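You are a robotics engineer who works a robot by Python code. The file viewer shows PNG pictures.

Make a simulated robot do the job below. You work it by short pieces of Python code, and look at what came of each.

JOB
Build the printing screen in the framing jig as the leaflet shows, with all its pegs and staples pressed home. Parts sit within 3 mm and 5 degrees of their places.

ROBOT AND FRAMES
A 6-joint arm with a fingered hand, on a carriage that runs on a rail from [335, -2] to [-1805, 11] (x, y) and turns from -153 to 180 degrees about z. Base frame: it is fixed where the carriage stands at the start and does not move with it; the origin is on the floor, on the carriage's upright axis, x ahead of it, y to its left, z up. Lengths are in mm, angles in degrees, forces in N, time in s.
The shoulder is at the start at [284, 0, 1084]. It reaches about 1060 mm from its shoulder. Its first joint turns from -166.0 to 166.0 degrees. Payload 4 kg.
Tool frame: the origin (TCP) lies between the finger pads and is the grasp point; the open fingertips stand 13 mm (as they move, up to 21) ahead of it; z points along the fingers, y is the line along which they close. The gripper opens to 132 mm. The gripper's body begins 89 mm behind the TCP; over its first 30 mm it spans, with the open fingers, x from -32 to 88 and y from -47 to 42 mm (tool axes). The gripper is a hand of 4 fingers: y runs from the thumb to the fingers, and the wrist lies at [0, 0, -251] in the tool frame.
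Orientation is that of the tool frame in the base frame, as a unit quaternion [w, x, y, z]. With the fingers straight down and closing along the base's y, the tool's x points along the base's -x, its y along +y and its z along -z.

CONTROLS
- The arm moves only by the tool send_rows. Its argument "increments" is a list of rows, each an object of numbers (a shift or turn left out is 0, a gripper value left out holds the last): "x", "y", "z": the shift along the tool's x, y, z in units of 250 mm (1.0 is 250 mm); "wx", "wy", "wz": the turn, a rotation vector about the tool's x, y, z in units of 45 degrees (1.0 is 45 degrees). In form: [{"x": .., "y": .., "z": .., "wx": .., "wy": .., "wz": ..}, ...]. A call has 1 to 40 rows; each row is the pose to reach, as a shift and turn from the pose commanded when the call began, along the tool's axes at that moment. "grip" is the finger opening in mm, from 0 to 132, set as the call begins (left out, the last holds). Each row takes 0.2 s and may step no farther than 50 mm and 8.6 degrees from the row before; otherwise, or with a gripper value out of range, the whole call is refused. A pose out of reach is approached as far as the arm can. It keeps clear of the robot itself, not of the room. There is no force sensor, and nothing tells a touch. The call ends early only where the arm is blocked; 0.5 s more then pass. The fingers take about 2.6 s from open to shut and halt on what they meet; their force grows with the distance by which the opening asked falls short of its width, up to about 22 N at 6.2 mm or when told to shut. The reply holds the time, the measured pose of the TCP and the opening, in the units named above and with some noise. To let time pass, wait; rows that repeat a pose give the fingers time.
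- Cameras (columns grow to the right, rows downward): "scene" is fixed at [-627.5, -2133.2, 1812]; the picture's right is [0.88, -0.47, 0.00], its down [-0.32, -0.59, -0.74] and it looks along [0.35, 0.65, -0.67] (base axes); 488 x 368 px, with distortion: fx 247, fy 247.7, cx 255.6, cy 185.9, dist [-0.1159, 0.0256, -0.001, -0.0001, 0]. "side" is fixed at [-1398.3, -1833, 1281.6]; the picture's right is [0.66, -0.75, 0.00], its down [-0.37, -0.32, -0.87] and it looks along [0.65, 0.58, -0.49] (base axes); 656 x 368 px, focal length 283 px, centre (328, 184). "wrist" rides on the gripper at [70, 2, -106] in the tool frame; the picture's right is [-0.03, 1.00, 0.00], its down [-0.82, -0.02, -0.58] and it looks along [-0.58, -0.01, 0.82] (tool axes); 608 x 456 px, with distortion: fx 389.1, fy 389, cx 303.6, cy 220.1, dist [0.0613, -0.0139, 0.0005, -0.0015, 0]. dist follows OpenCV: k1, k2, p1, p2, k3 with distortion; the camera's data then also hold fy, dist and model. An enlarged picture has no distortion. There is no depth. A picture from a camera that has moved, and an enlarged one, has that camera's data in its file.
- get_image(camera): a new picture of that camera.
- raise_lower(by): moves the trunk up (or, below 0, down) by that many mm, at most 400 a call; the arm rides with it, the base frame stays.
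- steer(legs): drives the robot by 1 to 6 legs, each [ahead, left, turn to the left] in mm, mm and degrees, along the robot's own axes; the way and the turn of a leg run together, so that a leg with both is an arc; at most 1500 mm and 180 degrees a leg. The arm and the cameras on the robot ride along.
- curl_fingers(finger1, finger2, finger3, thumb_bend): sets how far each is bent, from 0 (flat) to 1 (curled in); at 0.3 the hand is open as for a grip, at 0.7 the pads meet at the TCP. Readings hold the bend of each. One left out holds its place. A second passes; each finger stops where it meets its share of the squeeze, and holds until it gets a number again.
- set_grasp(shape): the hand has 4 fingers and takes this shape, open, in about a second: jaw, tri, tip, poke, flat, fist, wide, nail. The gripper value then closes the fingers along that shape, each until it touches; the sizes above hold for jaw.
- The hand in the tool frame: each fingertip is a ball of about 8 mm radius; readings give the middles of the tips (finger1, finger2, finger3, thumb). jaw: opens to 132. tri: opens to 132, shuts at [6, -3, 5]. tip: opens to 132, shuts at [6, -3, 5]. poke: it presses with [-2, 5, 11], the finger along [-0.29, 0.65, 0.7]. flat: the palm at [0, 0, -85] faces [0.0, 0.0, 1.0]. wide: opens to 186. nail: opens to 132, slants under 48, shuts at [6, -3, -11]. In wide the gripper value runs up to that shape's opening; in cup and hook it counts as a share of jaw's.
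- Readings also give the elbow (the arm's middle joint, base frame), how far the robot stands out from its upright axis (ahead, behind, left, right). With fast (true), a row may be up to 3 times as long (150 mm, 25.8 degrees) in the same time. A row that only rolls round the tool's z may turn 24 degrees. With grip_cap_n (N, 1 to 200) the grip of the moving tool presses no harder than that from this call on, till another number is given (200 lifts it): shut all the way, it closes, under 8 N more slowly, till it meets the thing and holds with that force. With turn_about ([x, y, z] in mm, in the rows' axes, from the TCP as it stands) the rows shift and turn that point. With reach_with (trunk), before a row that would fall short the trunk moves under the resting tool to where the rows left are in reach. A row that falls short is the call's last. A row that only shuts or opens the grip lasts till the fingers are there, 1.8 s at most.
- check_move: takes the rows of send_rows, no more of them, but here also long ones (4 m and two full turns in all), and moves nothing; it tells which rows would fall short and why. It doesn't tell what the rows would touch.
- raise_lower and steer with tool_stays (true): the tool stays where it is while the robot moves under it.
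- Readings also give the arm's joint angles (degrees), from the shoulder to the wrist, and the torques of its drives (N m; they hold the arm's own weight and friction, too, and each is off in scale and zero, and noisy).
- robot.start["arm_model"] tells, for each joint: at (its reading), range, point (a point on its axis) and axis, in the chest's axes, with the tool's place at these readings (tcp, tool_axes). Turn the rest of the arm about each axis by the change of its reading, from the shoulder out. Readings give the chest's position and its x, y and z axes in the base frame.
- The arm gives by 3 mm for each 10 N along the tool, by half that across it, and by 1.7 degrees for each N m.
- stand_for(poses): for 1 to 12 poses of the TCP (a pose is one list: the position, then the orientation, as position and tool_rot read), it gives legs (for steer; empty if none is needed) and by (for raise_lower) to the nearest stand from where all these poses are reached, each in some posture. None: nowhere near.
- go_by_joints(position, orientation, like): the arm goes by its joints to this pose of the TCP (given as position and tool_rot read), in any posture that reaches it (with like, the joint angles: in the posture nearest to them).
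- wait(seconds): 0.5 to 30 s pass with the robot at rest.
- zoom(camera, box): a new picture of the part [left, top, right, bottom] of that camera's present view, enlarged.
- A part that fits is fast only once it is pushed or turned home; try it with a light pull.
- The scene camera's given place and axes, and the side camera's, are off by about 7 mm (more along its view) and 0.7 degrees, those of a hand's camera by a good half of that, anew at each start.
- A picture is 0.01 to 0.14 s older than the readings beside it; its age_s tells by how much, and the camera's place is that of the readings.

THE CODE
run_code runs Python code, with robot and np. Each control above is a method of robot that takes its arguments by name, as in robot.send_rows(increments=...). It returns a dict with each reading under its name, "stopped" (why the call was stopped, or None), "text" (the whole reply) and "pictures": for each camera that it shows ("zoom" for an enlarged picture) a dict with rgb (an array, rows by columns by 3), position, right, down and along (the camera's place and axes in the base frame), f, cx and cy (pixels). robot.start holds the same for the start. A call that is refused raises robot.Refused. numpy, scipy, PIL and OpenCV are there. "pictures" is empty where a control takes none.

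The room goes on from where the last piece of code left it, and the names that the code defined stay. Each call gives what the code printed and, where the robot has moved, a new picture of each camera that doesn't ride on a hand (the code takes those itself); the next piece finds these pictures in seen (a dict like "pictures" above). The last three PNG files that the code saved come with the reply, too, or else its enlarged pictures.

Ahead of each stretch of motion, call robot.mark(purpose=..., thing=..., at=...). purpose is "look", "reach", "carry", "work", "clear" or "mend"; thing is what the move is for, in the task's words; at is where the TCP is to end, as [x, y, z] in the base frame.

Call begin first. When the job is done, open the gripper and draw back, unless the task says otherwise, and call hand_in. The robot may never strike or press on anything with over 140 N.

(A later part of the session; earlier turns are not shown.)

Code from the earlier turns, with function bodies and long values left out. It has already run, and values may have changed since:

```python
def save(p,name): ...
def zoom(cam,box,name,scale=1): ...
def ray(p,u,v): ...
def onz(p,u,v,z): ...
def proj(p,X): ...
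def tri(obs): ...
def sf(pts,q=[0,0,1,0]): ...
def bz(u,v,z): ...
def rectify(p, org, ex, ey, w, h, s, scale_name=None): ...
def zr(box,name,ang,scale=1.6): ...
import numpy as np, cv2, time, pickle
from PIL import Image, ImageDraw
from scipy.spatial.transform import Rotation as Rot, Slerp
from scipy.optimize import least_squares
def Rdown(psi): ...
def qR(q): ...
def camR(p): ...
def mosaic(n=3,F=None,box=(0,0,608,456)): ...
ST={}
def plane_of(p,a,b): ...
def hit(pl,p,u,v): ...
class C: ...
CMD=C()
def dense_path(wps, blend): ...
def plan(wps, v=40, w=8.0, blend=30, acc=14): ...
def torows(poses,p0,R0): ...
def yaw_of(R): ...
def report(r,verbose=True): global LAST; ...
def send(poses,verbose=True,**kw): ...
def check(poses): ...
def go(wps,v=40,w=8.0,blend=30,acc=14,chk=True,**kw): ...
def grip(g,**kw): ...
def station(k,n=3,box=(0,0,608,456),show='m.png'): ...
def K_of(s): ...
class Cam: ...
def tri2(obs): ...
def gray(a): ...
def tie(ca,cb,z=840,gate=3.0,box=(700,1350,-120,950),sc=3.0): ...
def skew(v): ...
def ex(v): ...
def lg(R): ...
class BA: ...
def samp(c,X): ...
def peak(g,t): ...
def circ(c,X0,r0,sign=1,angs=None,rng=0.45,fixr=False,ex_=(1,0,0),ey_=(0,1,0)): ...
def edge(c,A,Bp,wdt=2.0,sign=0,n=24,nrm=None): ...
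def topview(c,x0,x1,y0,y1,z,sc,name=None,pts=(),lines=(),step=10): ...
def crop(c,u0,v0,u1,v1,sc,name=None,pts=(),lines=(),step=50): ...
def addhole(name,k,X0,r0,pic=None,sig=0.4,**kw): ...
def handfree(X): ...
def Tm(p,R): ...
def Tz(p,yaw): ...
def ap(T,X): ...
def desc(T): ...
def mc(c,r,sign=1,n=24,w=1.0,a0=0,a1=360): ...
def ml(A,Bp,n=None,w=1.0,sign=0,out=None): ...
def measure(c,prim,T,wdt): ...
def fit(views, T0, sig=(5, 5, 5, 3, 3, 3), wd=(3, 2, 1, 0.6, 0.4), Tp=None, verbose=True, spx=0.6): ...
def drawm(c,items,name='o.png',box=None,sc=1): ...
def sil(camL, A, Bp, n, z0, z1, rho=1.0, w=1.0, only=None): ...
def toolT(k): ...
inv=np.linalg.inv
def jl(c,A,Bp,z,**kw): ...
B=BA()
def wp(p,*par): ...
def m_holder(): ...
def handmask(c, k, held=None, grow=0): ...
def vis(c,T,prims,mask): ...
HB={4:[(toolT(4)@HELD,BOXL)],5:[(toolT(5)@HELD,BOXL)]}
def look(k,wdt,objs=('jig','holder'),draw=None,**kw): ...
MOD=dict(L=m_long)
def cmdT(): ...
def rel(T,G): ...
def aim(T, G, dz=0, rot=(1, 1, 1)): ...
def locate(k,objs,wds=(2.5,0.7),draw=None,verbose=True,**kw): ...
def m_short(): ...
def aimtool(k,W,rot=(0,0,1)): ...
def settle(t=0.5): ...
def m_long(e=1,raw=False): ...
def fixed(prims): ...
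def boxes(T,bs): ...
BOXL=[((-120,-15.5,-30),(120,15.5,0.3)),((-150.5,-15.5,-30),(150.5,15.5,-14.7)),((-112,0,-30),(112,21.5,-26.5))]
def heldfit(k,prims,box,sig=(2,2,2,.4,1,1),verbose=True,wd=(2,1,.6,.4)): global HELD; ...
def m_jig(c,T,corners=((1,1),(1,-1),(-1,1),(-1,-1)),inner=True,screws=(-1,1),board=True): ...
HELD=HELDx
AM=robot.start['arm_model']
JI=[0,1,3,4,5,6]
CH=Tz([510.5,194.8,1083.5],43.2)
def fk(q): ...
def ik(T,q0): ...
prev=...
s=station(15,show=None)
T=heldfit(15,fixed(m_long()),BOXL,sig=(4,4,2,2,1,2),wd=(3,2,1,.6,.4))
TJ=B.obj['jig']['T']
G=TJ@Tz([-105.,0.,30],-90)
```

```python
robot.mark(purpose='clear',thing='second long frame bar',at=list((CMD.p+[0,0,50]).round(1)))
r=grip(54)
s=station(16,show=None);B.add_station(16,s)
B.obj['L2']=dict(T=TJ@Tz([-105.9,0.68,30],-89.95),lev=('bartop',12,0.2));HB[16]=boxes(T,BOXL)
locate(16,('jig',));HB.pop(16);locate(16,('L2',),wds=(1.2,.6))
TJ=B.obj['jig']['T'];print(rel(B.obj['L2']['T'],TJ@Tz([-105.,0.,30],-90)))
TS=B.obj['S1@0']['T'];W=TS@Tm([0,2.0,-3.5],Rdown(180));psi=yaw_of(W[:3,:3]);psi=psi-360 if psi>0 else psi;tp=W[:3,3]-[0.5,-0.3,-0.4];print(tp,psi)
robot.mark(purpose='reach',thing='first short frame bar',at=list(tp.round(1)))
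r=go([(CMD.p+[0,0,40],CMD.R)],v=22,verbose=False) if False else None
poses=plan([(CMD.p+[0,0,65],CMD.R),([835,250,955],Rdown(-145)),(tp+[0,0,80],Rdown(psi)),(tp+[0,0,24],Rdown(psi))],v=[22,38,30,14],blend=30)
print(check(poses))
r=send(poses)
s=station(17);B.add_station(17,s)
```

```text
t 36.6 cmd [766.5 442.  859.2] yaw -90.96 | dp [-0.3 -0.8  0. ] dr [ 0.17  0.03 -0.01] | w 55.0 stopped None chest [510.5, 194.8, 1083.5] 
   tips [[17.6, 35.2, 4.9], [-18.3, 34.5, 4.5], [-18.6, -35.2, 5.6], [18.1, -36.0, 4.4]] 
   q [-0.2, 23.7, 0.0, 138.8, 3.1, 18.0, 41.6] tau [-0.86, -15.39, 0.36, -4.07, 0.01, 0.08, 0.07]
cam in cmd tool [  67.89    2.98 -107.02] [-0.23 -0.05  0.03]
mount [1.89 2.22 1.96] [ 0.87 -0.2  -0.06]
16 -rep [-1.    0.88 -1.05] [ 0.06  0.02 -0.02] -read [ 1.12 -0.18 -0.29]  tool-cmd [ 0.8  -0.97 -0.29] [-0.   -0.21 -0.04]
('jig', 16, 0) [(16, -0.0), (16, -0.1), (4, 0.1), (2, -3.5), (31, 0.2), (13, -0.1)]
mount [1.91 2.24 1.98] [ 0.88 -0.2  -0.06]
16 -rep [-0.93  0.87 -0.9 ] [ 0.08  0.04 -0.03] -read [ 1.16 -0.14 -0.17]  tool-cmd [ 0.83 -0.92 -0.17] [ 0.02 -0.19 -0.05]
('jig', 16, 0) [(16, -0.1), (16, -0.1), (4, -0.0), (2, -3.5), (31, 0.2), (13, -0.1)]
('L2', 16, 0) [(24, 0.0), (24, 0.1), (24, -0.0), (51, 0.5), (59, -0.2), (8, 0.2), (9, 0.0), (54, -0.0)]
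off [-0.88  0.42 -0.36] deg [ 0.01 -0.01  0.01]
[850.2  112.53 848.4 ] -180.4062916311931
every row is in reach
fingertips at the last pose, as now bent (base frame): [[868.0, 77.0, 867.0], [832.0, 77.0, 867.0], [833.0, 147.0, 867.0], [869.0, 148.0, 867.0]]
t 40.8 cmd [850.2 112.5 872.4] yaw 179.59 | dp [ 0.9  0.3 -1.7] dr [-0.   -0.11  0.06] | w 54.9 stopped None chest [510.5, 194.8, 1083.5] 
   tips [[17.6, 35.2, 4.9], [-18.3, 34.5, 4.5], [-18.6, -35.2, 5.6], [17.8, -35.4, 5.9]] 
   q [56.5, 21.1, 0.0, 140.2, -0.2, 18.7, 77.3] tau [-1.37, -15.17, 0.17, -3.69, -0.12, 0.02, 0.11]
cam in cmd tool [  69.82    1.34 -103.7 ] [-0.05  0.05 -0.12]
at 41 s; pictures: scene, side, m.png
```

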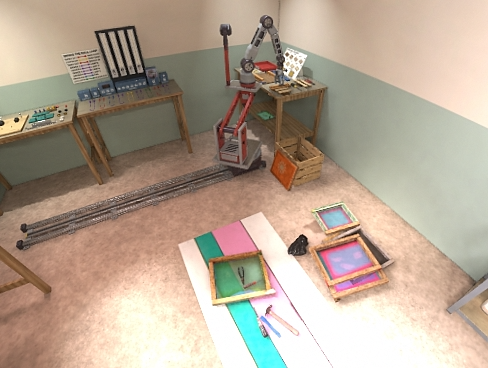

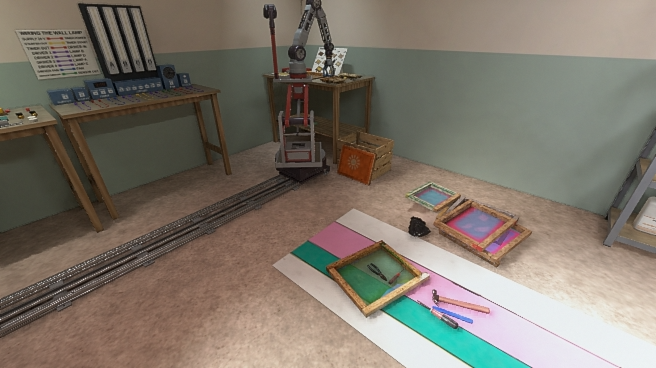

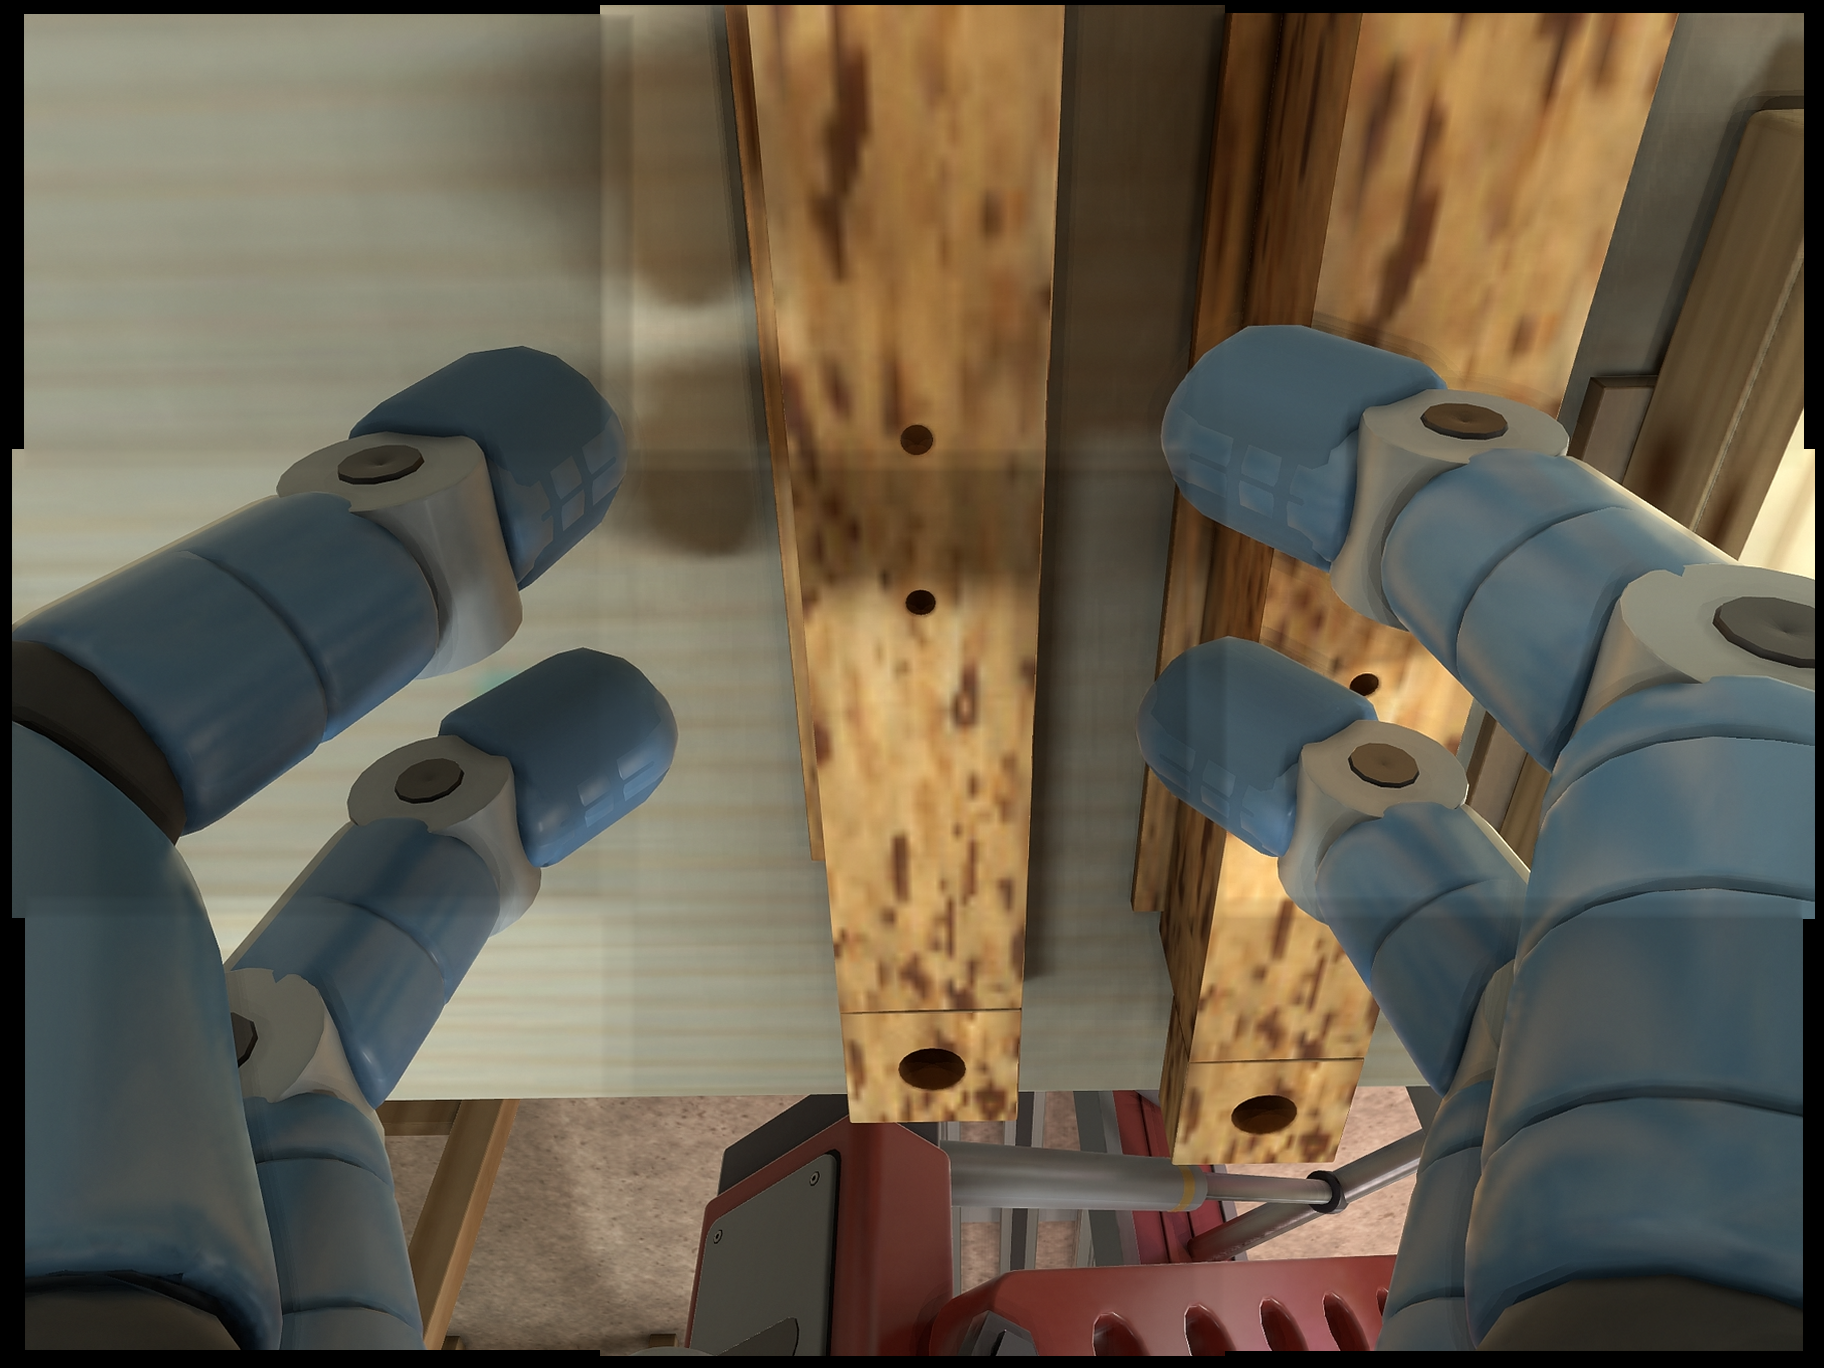

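```python
B.par['lws']=[0,1.]
def m_short(): return [mc((s,0,0),1.87) for s in (-11,11)]+[wp(q:=mc((s,0,0),5.4),('sr',q['out'])) for s in (-105,105)]+[wp(ml((-88,y*15,0),(88,y*15,0)),('sw',(0,y,0))) for y in (-1,1)]+[ml((x,-14,0),(x,14,0),w=.7) for x in (-120,120)]+[wp(ml((-70,21,-25),(70,21,-25),w=.7),('lws',(0,1,0)),('lz',(0,0,1)))]
MOD['S']=m_short
for k in (2,8,9): look(k,.8,('S1@0',)+(('S2@0',) if k==2 else ()))
locate(17,('S1@0','S2@0'),draw=None);print({k:round(v[0],2) for k,v in B.par.items()})
TS=B.obj['S1@0']['T'];print(desc(TS),desc(B.obj['S2@0']['T']));print(desc(inv(TS)@toolT(17)))
W=TS@Tm([0,2.0,-4.0],Rdown(180));p,R=aimtool(17,W);print(p)
r=go([([p[0],p[1],CMD.p[2]-3],R)],v=3,grip=42)
```

```text
mount [1.9  2.28 2.15] [ 0.88 -0.18 -0.07]
17 -rep [ 0.15 -0.08  1.22] [-0.04  0.05 -0.01] -read [-0.65 -0.48  0.42]  tool-cmd [ 0.25 -0.21 -1.27] [-0.09  0.01  0.1 ]
('S1@0', 17, 0) [(24, 0.0), (24, -0.1), (24, 0.0), (47, -0.4), (47, 0.3), (9, -0.3), (41, -0.6)]
('S2@0', 17, 0) [(24, 0.0), (13, 0.5), (23, -0.0), (7, -0.2), (18, -0.2)]
{'jc': np.float64(0.44), 'scr': np.float64(1.25), 'bx': np.float64(-0.18), 'by': np.float64(-0.11), 'hw': np.float64(0.03), 'hl': np.float64(0.25), 'je': np.float64(0.49), 'sr': np.float64(0.33), 'sw': np.float64(-0.07), 'lw': np.float64(-0.14), 'lz': np.float64(-1.86), 'sh': np.float64(-0.4), 'jh': np.float64(-0.06), 'jw': np.float64(0.2), 'lws': np.float64(-0.1)}
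p [850.88 110.28 851.27] rpy [ 0.   -0.01 -0.33] p [836.33  52.02 851.25] rpy [ 0.   -0.   -0.08]
p [-0.44  2.04 19.86] rpy [179.91   0.01   0.03]
[850.64 112.49 848.54]
t 41.7 cmd [850.6 112.5 869.4] yaw 179.57 | dp [ 0.2  1.1 -0.9] dr [-0.   -0.23  0.09] | w 40.6 stopped None chest [510.5, 194.8, 1083.5] 
   tips [[18.0, 27.1, 5.4], [-17.4, 28.4, 4.4], [-18.6, -27.2, 4.8], [17.2, -28.2, 5.2]] 
   q [56.5, 21.4, 0.0, 140.2, -0.2, 18.3, 77.3] tau [-0.81, -15.18, 0.14, -4.15, -0.02, 0.06, 0.06]
at 42 s; pictures: scene, side
```

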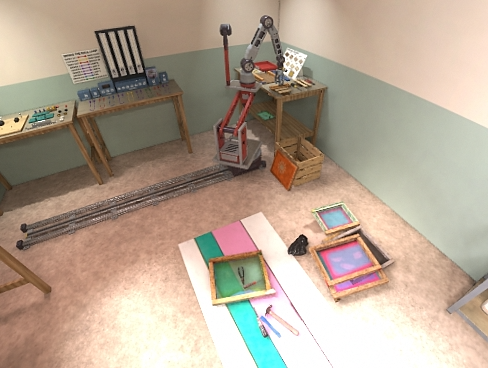

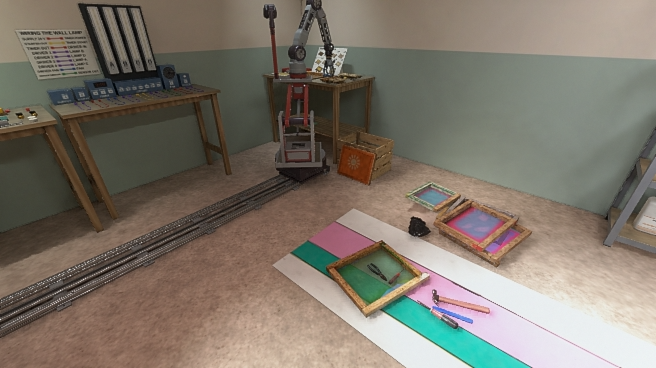

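```python
def close(g=0,n=4,**kw): return send([(CMD.p.copy(),CMD.R.copy())]*n,grip=g,**kw)
r=go([(p+[0,-0.3,-0.3],R)],v=8)
r=close()
s=station(18);B.add_station(18,s)
BOXS=[((-120.5,-15.4,-15),(120.5,15.4,0.3)),((-90,-15.4,-30),(90,15.4,0)),((-80,0,-30),(80,21.5,-26.5))]
HB[18]=boxes(TS,BOXS)
locate(18,('S2@0',))
HELD=inv(toolT(18))@TS
T=heldfit(18,fixed(m_short()),BOXS,wd=(4,2,1,.6,.4),sig=(4,4,2,2,1,2));print(desc(HELD),rel(T,TS))
```

```text
t 42.7 cmd [850.6 112.2 848.2] yaw 179.57 | dp [ 0.6  0.4 -1.1] dr [-0.   -0.11  0.09] | w 41.8 stopped None chest [510.4, 194.9, 1083.6] 
   tips [[17.4, 29.3, 4.5], [-16.7, 28.9, 4.7], [-18.1, -28.8, 6.0], [18.6, -28.5, 6.1]] 
   q [56.7, 24.9, 0.0, 140.3, -0.4, 14.8, 77.3] tau [-0.9, -15.5, 0.16, -3.42, -0.02, -0.03, 0.05]
t 44.4 cmd [850.6 112.2 848.2] yaw 179.57 | dp [ 1.  -1.6 -1.4] dr [-0.   -0.23  0.09] | w 25.4 stopped None chest [510.5, 194.8, 1083.5] 
   tips [[18.0, 20.1, 5.5], [-17.9, 20.9, 5.8], [-17.7, -20.3, 5.1], [17.8, -19.1, 4.7]] 
   q [56.7, 25.0, 0.0, 140.3, -0.2, 14.6, 77.1] tau [-0.78, -16.4, 0.09, -3.66, -0.05, 0.06, 0.09]
cam in cmd tool [  70.88    2.06 -105.76] [-0.12  0.14 -0.14]
mount [1.68 2.45 1.84] [ 0.87 -0.17 -0.08]
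18 -rep [-0.15  1.06 -0.6 ] [0.01 0.04 0.1 ] -read [0.23 1.61 0.28]  tool-cmd [ 1.2   0.02 -1.16] [-0.1  -0.1   0.24]
('S2@0', 18, 0) [(10, 0.1), (21, 1.7), (15, 0.3)]
p [851.76 112.35 852.66] rpy [-2.6  -0.05 -0.53] | n 218 med px 0.31 inl 0.97 sd [0.07 0.01 0.09 0.08 0.04 0.02]
p [-0.06 -0.13 -5.58] rpy [177.5   -0.04   0.33] off [0.89 2.07 1.39] deg [-2.6  -0.03 -0.2 ]
at 44 s; pictures: scene, side, m.png
```

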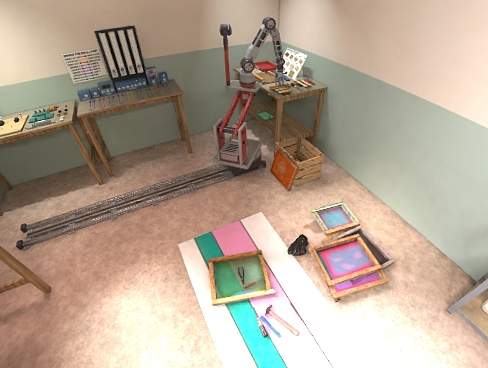

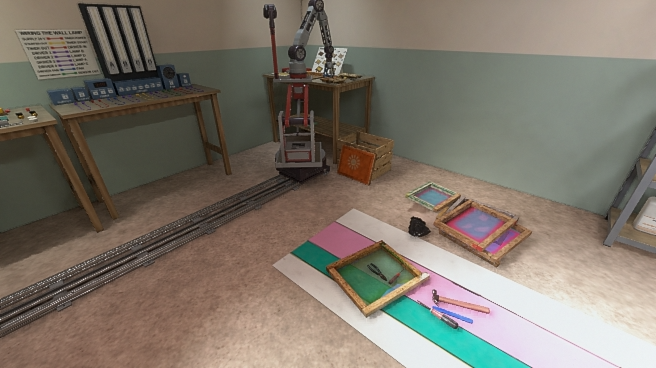

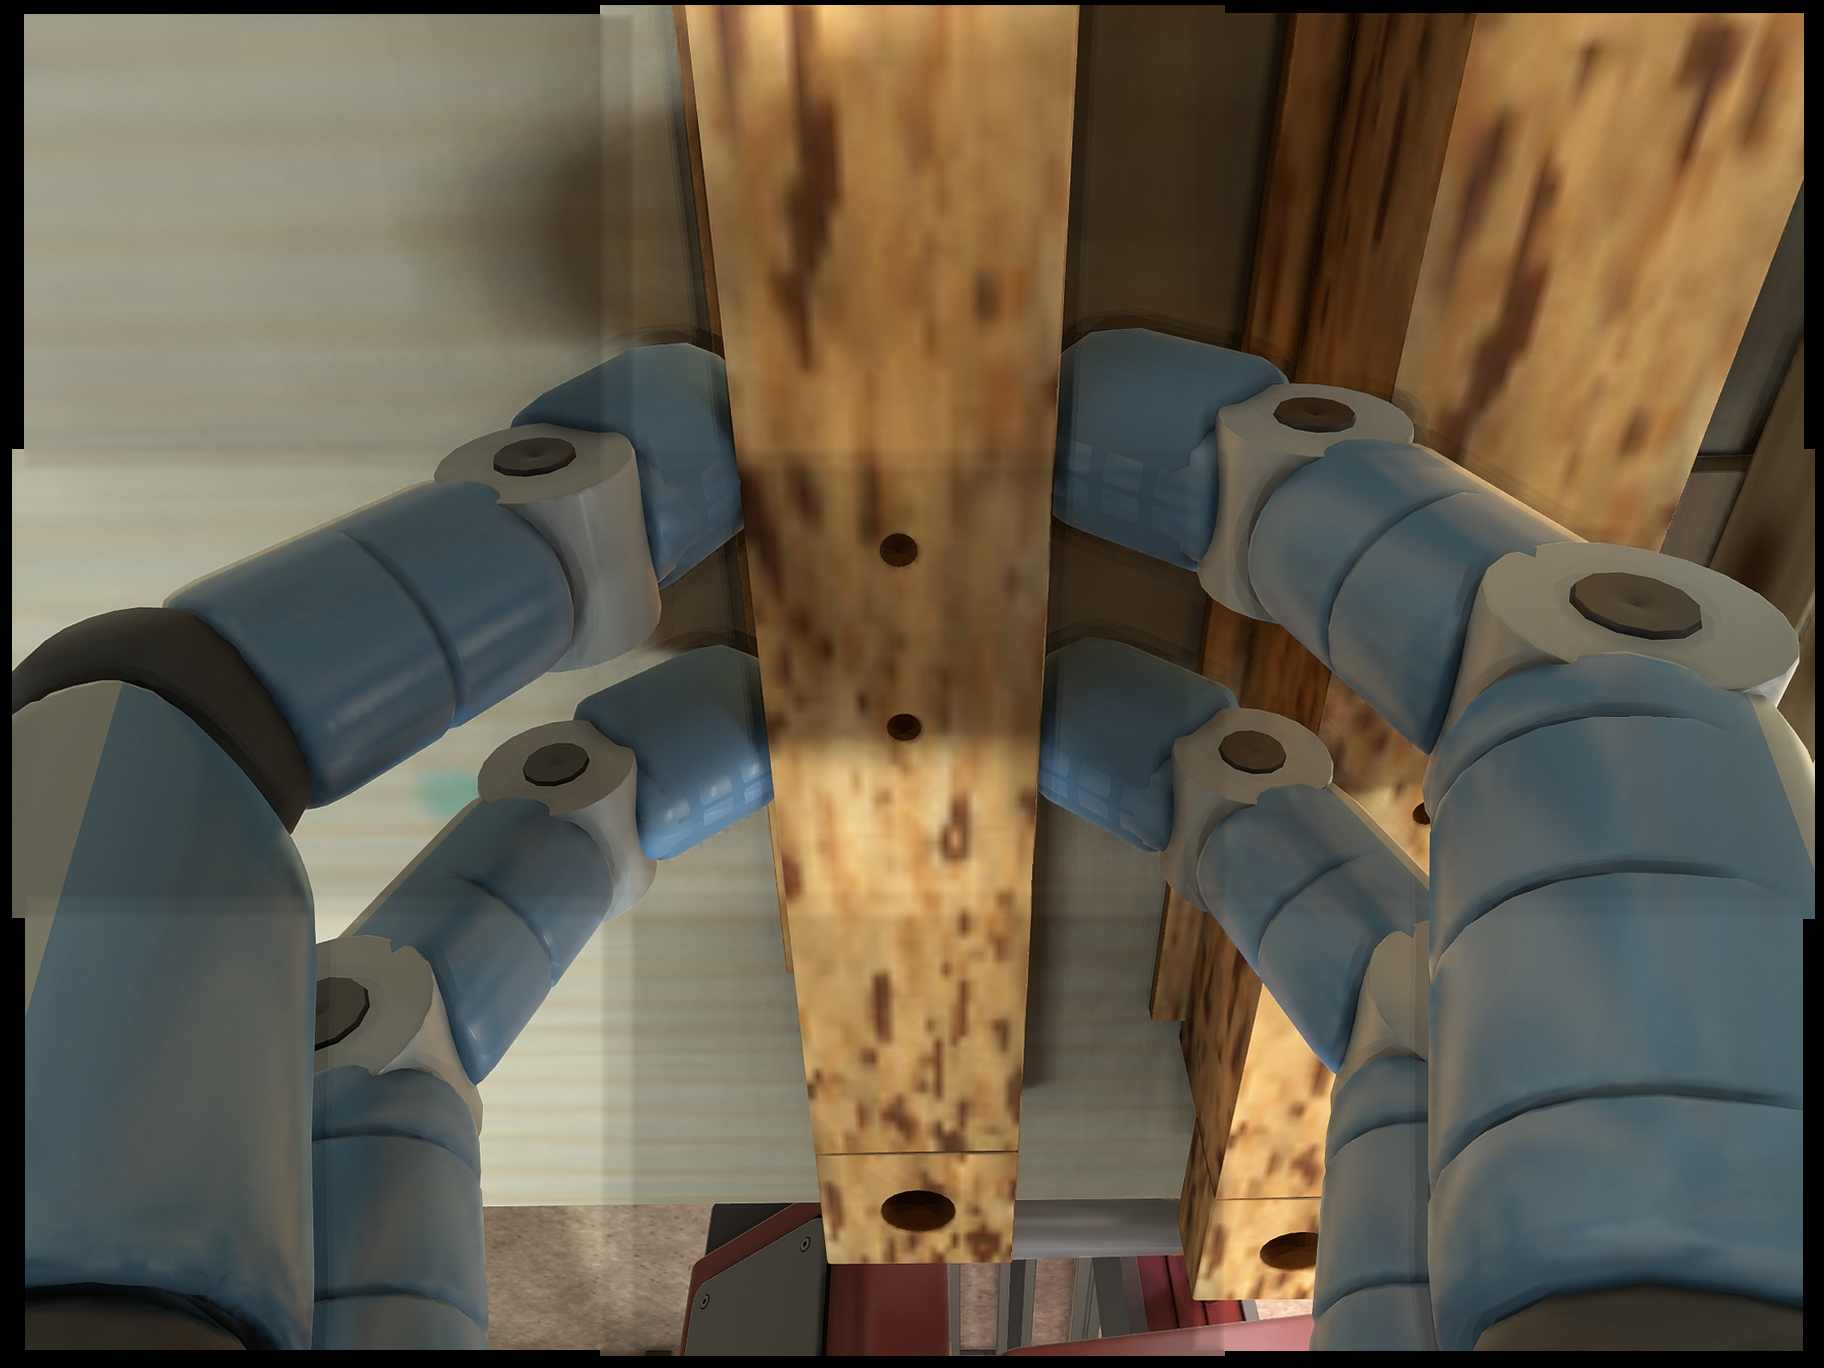

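```python
TJ=B.obj['jig']['T']
B.obj['L1']=dict(T=TJ@Tz([105.25,0.34,30],90.14),lev=('bartop',12,0.2))
G=TJ@Tz([-0.3,135.8,30],180)
W=G@inv(HELD);tp=W[:3,3]-[0.4,-0.3,-0.8];print(desc(W),yaw_of(W[:3,:3]))
robot.mark(purpose='carry',thing='first short frame bar',at=list(tp.round(1)))
r=go([(CMD.p+[0,0,85],CMD.R),([870,350,960],Rdown(-88)),(tp+[0,0,75],W[:3,:3]),(tp+[0,0,21],W[:3,:3])],v=[24,36,30,12],blend=30,w=8.3)
s=station(19,show=None);B.add_station(19,s);HB[19]=boxes(toolT(19)@HELD,BOXS)
T=heldfit(19,fixed(m_short()),BOXS,sig=(4,4,2,2,1,2),wd=(3,2,1,.6,.4))
locate(19,('jig','holder'),draw='m.png')
T=heldfit(19,fixed(m_short()),BOXS,sig=(4,4,2,2,1,2));TJ=B.obj['jig']['T'];G=TJ@Tz([-0.3,135.8,30],180);print(rel(T,G),desc(HELD))
```

```text
p [868.5  575.26 858.35] rpy [-177.49   -0.07  179.98] -0.01374361836873008
would fall short: row 27, 28, 29, 30 (row 27: joint 6 at its end (1 is at the shoulder); short by 7.0 mm and 143.0 degrees; another posture of the arm reaches the last pose; with reach_with the robot looks for a place from which the rows are in reach)
fingertips at the last pose, as now bent (base frame): [[850.0, 595.0, 874.0], [886.0, 595.0, 874.0], [886.0, 555.0, 875.0], [850.0, 556.0, 875.0]]
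Traceback (most recent call last):
  File "code45", line 7, in <module>
    r=go([(CMD.p+[0,0,85],CMD.R),([870,350,960],Rdown(-88)),(tp+[0,0,75],W[:3,:3]),(tp+[0,0,21],W[:3,:3])],v=[24,36,30,12],blend=30,w=8.3)
RuntimeError: reach
at 44 s; pictures: scene, side
```

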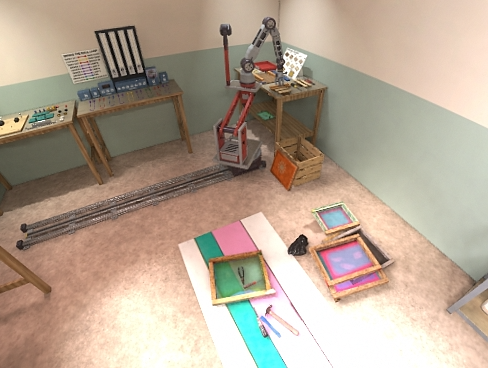

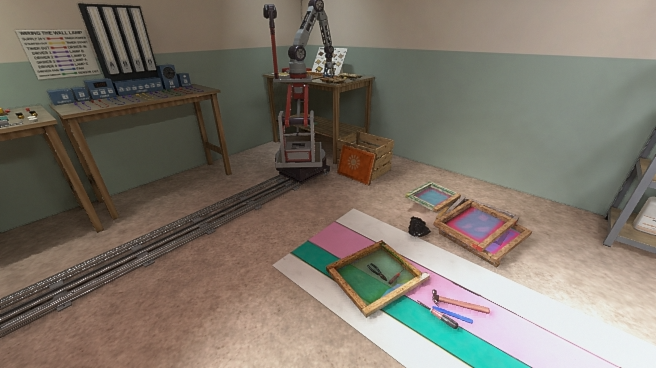

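```python
def torows(poses,p0,R0):
    rows=[];pw=np.zeros(3)
    for p,R in poses:
        d=R0.T@(p-p0)/250;w=Rot.from_matrix(R0.T@R).as_rotvec(degrees=True);a=np.linalg.norm(w)
        if a>90:
            w2=w*(a-360)/a
            if np.linalg.norm(w2-pw)<np.linalg.norm(w-pw): w=w2
        pw=w;w=w/45
        rows.append(dict(x=float(d[0]),y=float(d[1]),z=float(d[2]),wx=float(w[0]),wy=float(w[1]),wz=float(w[2])))
    return rows
r=go([(CMD.p+[0,0,85],CMD.R),([870,350,960],Rdown(-88)),(tp+[0,0,75],W[:3,:3]),(tp+[0,0,21],W[:3,:3])],v=[24,36,30,12],blend=30,w=8.3)
s=station(19,show=None);B.add_station(19,s);HB[19]=boxes(toolT(19)@HELD,BOXS)
T=heldfit(19,fixed(m_short()),BOXS,sig=(4,4,2,2,1,2),wd=(3,2,1,.6,.4))
locate(19,('jig','holder'),draw='m.png')
T=heldfit(19,fixed(m_short()),BOXS,sig=(4,4,2,2,1,2));TJ=B.obj['jig']['T'];G=TJ@Tz([-0.3,135.8,30],180);print(rel(T,G),desc(HELD))
```

```text
t 50.8 cmd [868.1 575.6 880.1] yaw -0.01 | dp [-0.4  1.1 -1. ] dr [-0.02 -0.06  0.25] | w 25.4 stopped None chest [510.5, 194.8, 1083.5] 
   tips [[18.0, 20.1, 5.5], [-17.9, 20.9, 5.8], [-18.5, -18.6, 5.6], [17.8, -19.1, 4.7]] 
   q [-4.6, 35.2, 0.0, 108.4, -2.7, 38.3, -40.3] tau [-0.77, -22.54, 0.08, -6.26, -0.09, 0.09, 0.13]
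cam in cmd tool [  69.33    2.26 -104.57] [-0.05 -0.03 -0.28]
p [868.63 576.89 884.05] rpy [ -0.12   0.06 179.93] | n 215 med px 0.36 inl 0.93 sd [0.08 0.02 0.1  0.08 0.05 0.02]
mount [1.7  2.39 1.94] [ 0.87 -0.17 -0.09]
19 -rep [-0.32 -0.06 -0.1 ] [-0.02  0.01 -0.01] -read [ 0.52 -0.13 -0.7 ]  tool-cmd [ 0.11  1.02 -1.75] [ 0.03 -0.01  0.27]
('jig', 19, 0) [(16, -0.1), (2, -0.1), (3, 1.1), (9, -0.1), (13, 0.1)]
('holder', 19, 0) [(24, -0.1), (24, -0.2), (24, -0.1), (50, 0.1), (31, -0.1), (4, -0.5)]
p [868.3  576.79 883.83] rpy [ -0.1    0.06 179.91] | n 215 med px 0.36 inl 0.93 sd [0.08 0.02 0.1  0.08 0.05 0.02]
off [-0.27  1.44 19.86] deg [ 0.11 -0.06  0.26] p [-0.08 -0.02 -5.43] rpy [177.43  -0.09   0.35]
at 51 s; pictures: scene, side, m.png
```

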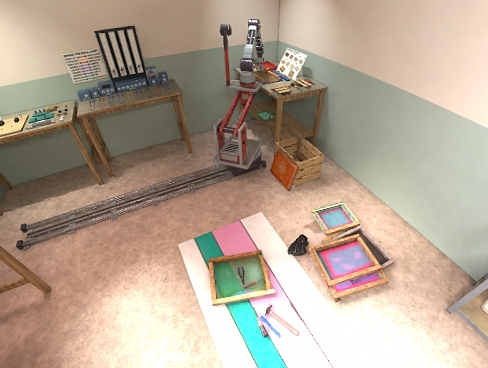

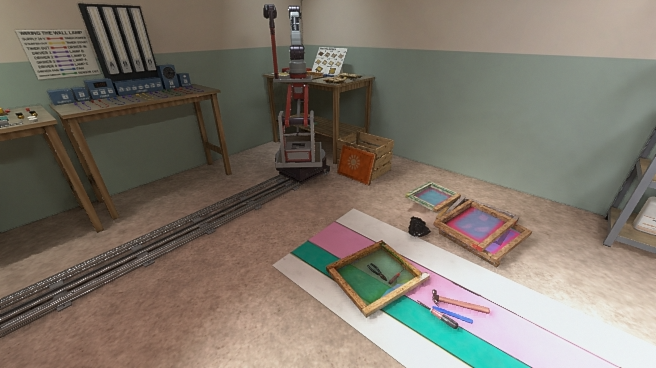

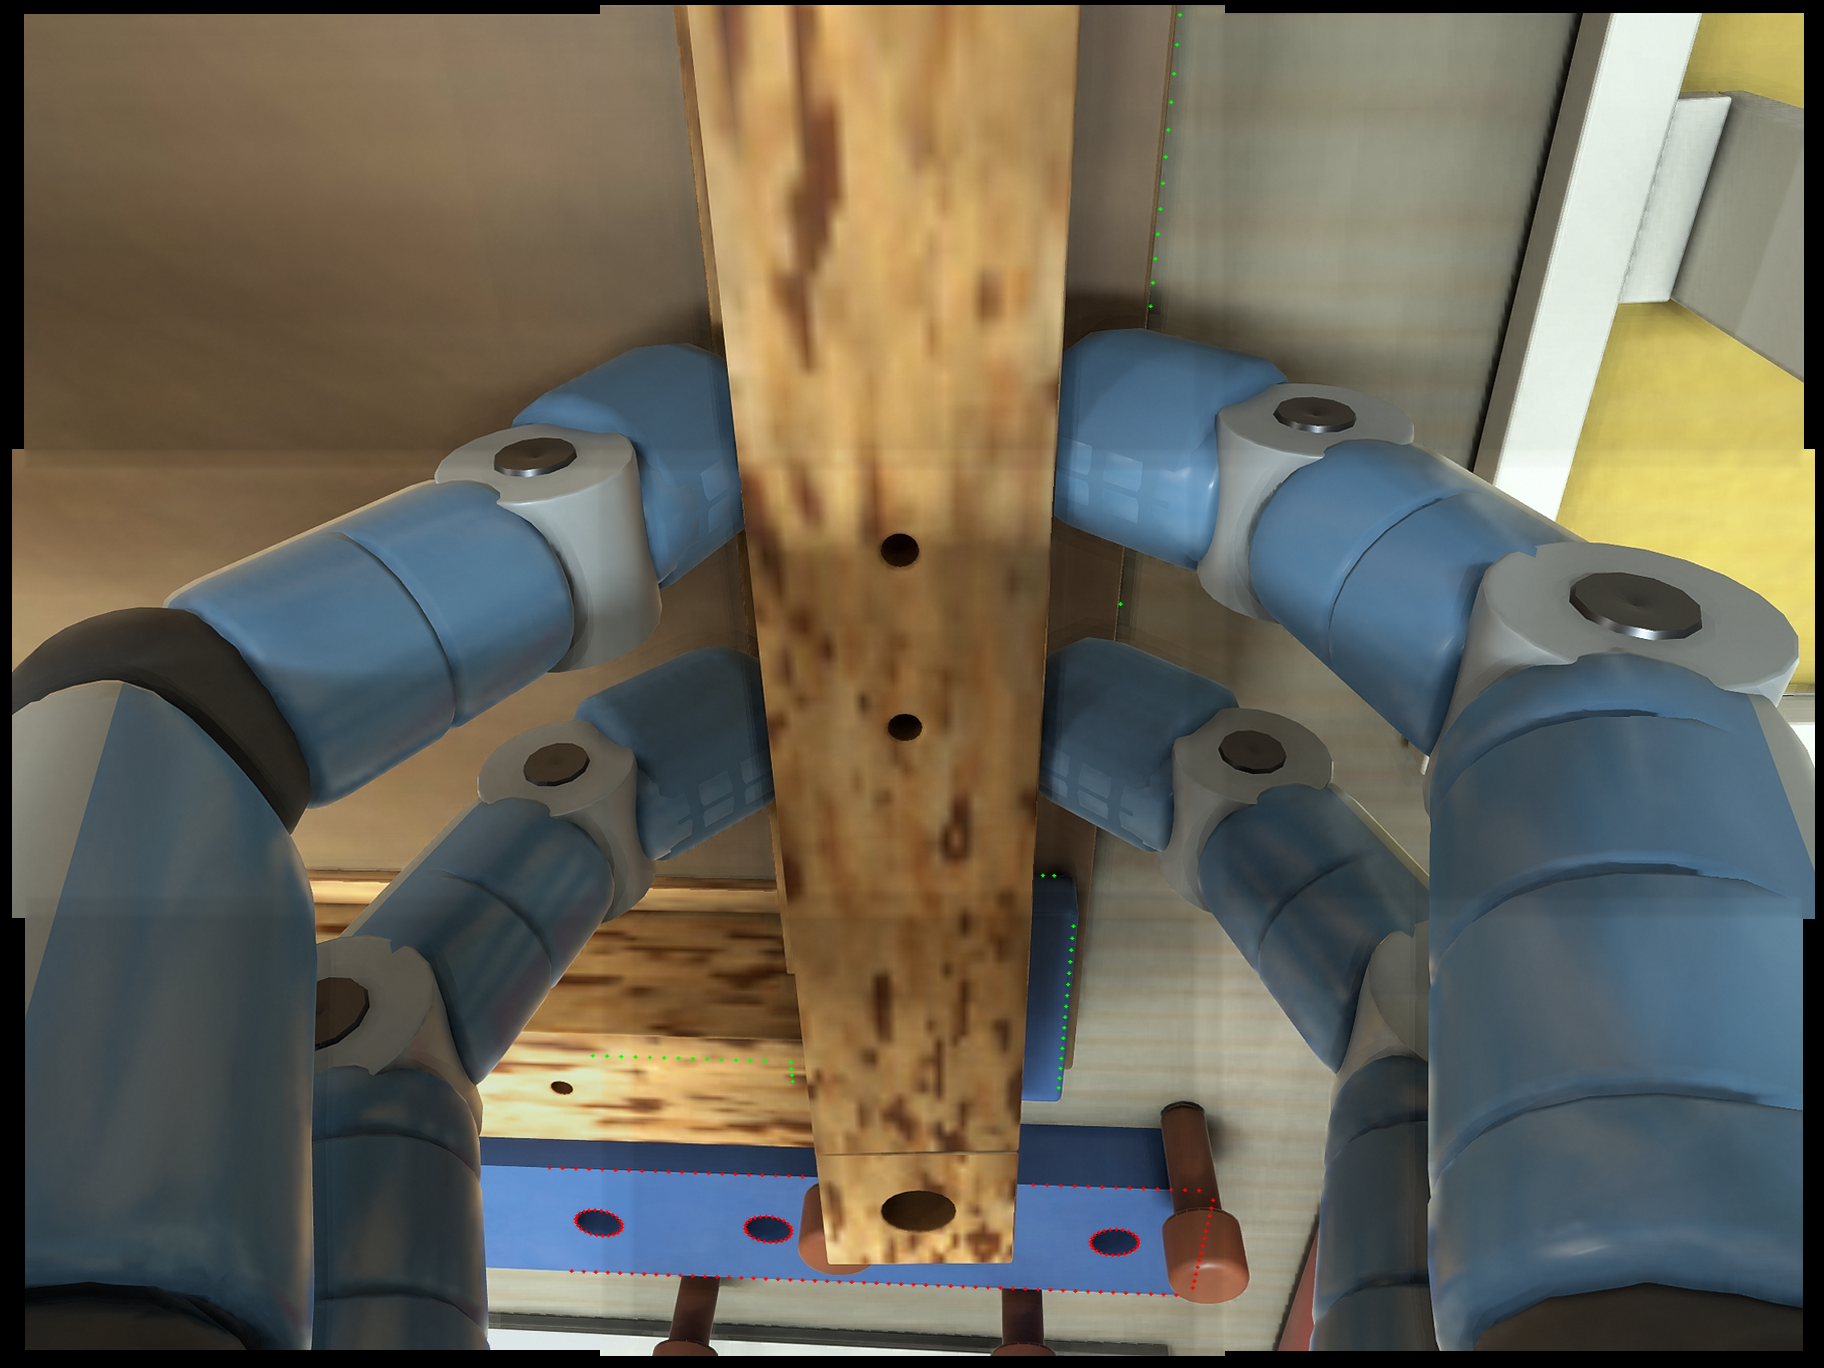

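```python
SOL={}   # name -> (boxes, first station, last station)
def occl(c,X,solids,eps=1.2):
    hid=np.zeros(len(X),bool)
    for T,(lo,hi) in solids:
        Ti=inv(T);o=ap(Ti,c.p);d=ap(Ti,X)-o;L=np.linalg.norm(d,axis=1);d=d/L[:,None];d[np.abs(d)<1e-9]=1e-9
        t1=(np.array(lo)-o)/d;t2=(np.array(hi)-o)/d;tn=np.minimum(t1,t2).max(1);tf=np.maximum(t1,t2).min(1)
        hid|=(tn<tf)&(tn>0)&(tn<L-eps)
    return hid
def solids(k,skip=None):
    out=list(HB.get(k,[]))
    for n,(bs,k0,k1) in SOL.items():
        if k0<=k<=k1:
            T=B.obj[n]['T'] if n in B.obj else POSE[n]
            out+=[(T,(np.array(lo)+(0.9 if n==skip else -0.3),np.array(hi)-(0.9 if n==skip else -0.3))) for lo,hi in bs]
    return out
POSE={}
def vis2(c,k,T,prims,mask,skip=None):
    out=[];sol=solids(k,skip)
    for p in vis(c,T,prims,mask):
        ok=~occl(c,ap(T,p['X']),sol)
        if ok.sum()>=2:
            q=dict(p,X=p['X'][ok],t=p['t'][ok],out=None if p['out'] is None else p['out'][ok])
            if 'par' in p: q['par']=[(pn,v if np.ndim(v)==1 else np.array(v)[ok]) for pn,v in p['par']]
            out.append(q)
    return out
def m_long2():
    pr=m_long(1);pr+=m_long(-1)[6:8];pr+=[mc((s,0,-15),5.4) for s in (-135,135)];return pr
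MOD['L']=m_long2
def look(k,wdt,objs=('jig','holder'),draw=None,**kw):
    c=B.C(k);mk=handmask(c,k,None,grow=-1.5);items=[]
    for on in objs:
        T=B.obj[on]['T'];pr=m_jig(c,T,**kw) if on=='jig' else m_holder() if on=='holder' else MOD[on[0]]()
        pr=vis2(c,k,T,pr,mk,on);B.see(on,k,pr,wdt);items.append((T,fixed(pr)))
    if draw: drawm(c,items,draw)
SOL['L1']=(BOXL,8,1e9);SOL['L2']=(BOXL,16,1e9)
BOXP=[((-8,-8,0),(8,8,46))]
for n,X in dict(P1=(1038,563),P2=(1045,639),P3=(1106,521),P4=(1102,598)).items(): POSE[n+'@0']=Tz(list(X)+[822],0);SOL[n+'@0']=(BOXP,0,1e9)
HB7=HB.pop(7);look(7,1.0,('L1',));HB[7]=HB7
locate(19,('jig','holder','L1'),wds=(1.5,.7),draw='m.png')
TJ=B.obj['jig']['T'];print('L1',rel(B.obj['L1']['T'],TJ@Tz([105,0,30],90)),'L2',rel(B.obj['L2']['T'],TJ@Tz([-105,0,30],-90)))
B.eshow([7])
T=heldfit(19,fixed(m_short()),BOXS,sig=(4,4,2,2,1,2));G=TJ@Tz([-0.3,135.8,30],180);print(rel(T,G))
```

```text
mount [1.69 2.32 1.88] [ 0.86 -0.17 -0.1 ]
19 -rep [-0.26  0.03 -0.19] [-0.02  0.   -0.01] -read [ 0.58 -0.05 -0.79]  tool-cmd [ 0.17  1.09 -1.83] [ 0.03 -0.02  0.27]
('jig', 19, 0) [(16, -0.2), (2, 0.2), (14, 0.1)]
('holder', 19, 0) [(24, -0.1), (24, -0.2), (24, -0.1), (44, 0.1), (33, -0.1)]
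('L1', 19, 0) [(24, 0.2), (18, 0.2), (12, -0.6), (4, 0.0)]
L1 off [ 0.16 -0.08 -0.21] deg [ 0.02 -0.01  0.1 ] L2 off [-0.92  0.52 -0.38] deg [ 0.01 -0.01  0.02]
('jig', 7, 0) [(16, 0.1), (16, -1.4), (4, -0.1), (2, -2.1), (23, -0.1), (11, -0.0)]
('holder', 7, 0) [(2, -2.2), (31, 0.0)]
('L1', 7, 0) [(24, 0.0), (24, -0.1), (24, -0.1), (42, 0.4), (42, -0.4), (9, -0.0), (9, 0.2), (32, -0.6), (2, 0.5)]
p [868.29 576.87 883.77] rpy [ -0.02   0.07 179.92] | n 216 med px 0.36 inl 0.94 sd [0.08 0.02 0.1  0.08 0.05 0.02]
off [-0.23  1.49 19.86] deg [ 0.03 -0.07  0.26]
at 51 s; pictures: m.png
```

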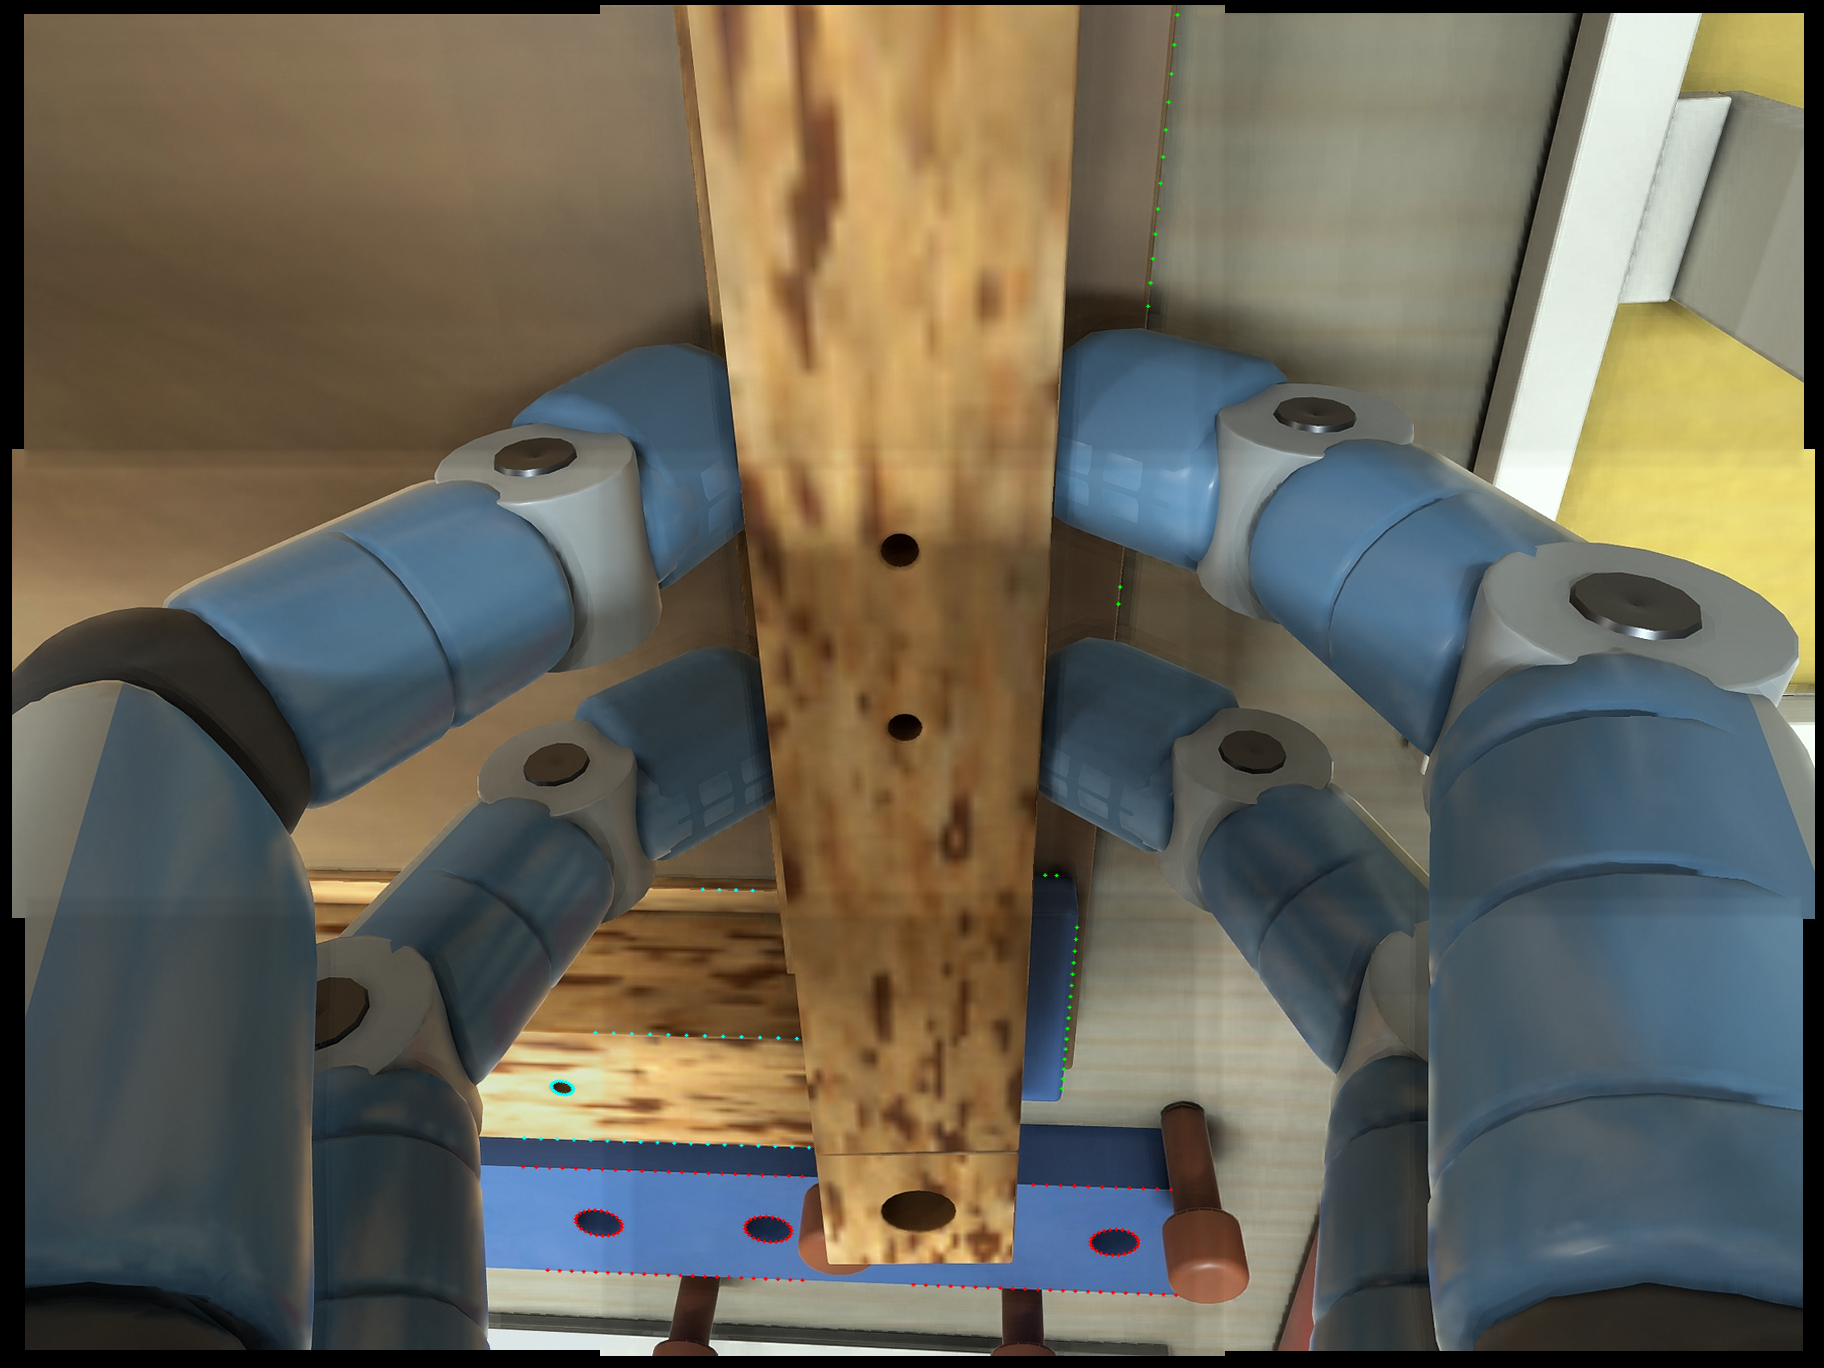

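```python
G=TJ@Tz([-0.5,135.6,30],180)
p,R=aim(T,G,12.0,rot=(0,0,1))
r=go([([p[0],p[1],CMD.p[2]-2],R),(p,R)],v=[2.5,2.5],blend=1)
def step(k,objs,prims,box,Gf,draw='m.png',wds=(2,.7),n=3,sig=(4,4,2,2,1,2)):
    s=station(k,show=None,n=n);B.add_station(k,s);HB[k]=boxes(toolT(k)@HELD,box)
    heldfit(k,prims,box,sig=sig,wd=(3,2,1,.6,.4),verbose=False)
    locate(k,objs,wds=wds,draw=draw)
    T=heldfit(k,prims,box,sig=sig);G=Gf();print(rel(T,G),'held',desc(HELD));return T,G
def jigG(p,yaw): return lambda: B.obj['jig']['T']@Tz(p,yaw)
T,G=step(20,('jig','holder','L1'),fixed(m_short()),BOXS,jigG([-0.5,135.6,30],180),draw=None)
Image.fromarray(ST[20]['rgb'][::2,::2]).save('m.png')
```

```text
t 51.8 cmd [868.1 573.9 872.3] yaw -0.27 | dp [-0.8 -0.8 -0.2] dr [-0.02  0.04 -0.07] | w 25.9 stopped None chest [510.4, 194.8, 1083.6] 
   tips [[18.0, 20.1, 5.5], [-17.9, 20.9, 5.8], [-18.5, -18.6, 5.6], [17.8, -19.1, 4.7]] 
   q [-4.3, 35.5, 0.0, 109.0, -2.7, 37.5, -40.0] tau [-0.77, -21.03, -0.03, -6.22, 0.0, 0.17, 0.06]
cam in cmd tool [  69.47    0.41 -107.15] [-0.09  0.01  0.01]
mount [1.73 2.46 1.6 ] [ 0.85 -0.17 -0.1 ]
20 -rep [-0.54  0.36 -0.49] [-0.03 -0.02  0.02] -read [0.53 0.2  0.7 ]  tool-cmd [-0.29 -0.57  0.51] [ 0.05 -0.01  0.02]
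('jig', 20, 0) [(16, -0.0), (3, 0.1), (4, 1.5), (14, 0.0)]
('holder', 20, 0) [(24, -0.1), (24, -0.2), (7, -0.2), (24, -0.1), (46, 0.1), (34, -0.0)]
('L1', 20, 0) [(24, 0.2), (17, 0.2), (13, -0.7), (7, -0.1)]
p [867.83 573.66 878.71] rpy [ -0.05  -0.15 179.38] | n 215 med px 0.39 inl 0.92 sd [0.08 0.02 0.1  0.08 0.05 0.02]
off [-0.52 -1.5  14.43] deg [ 0.07  0.14 -0.27] held p [ 0.01  0.11 -5.92] rpy [177.49   0.11   0.36]
at 52 s; pictures: scene, side, m.png
```

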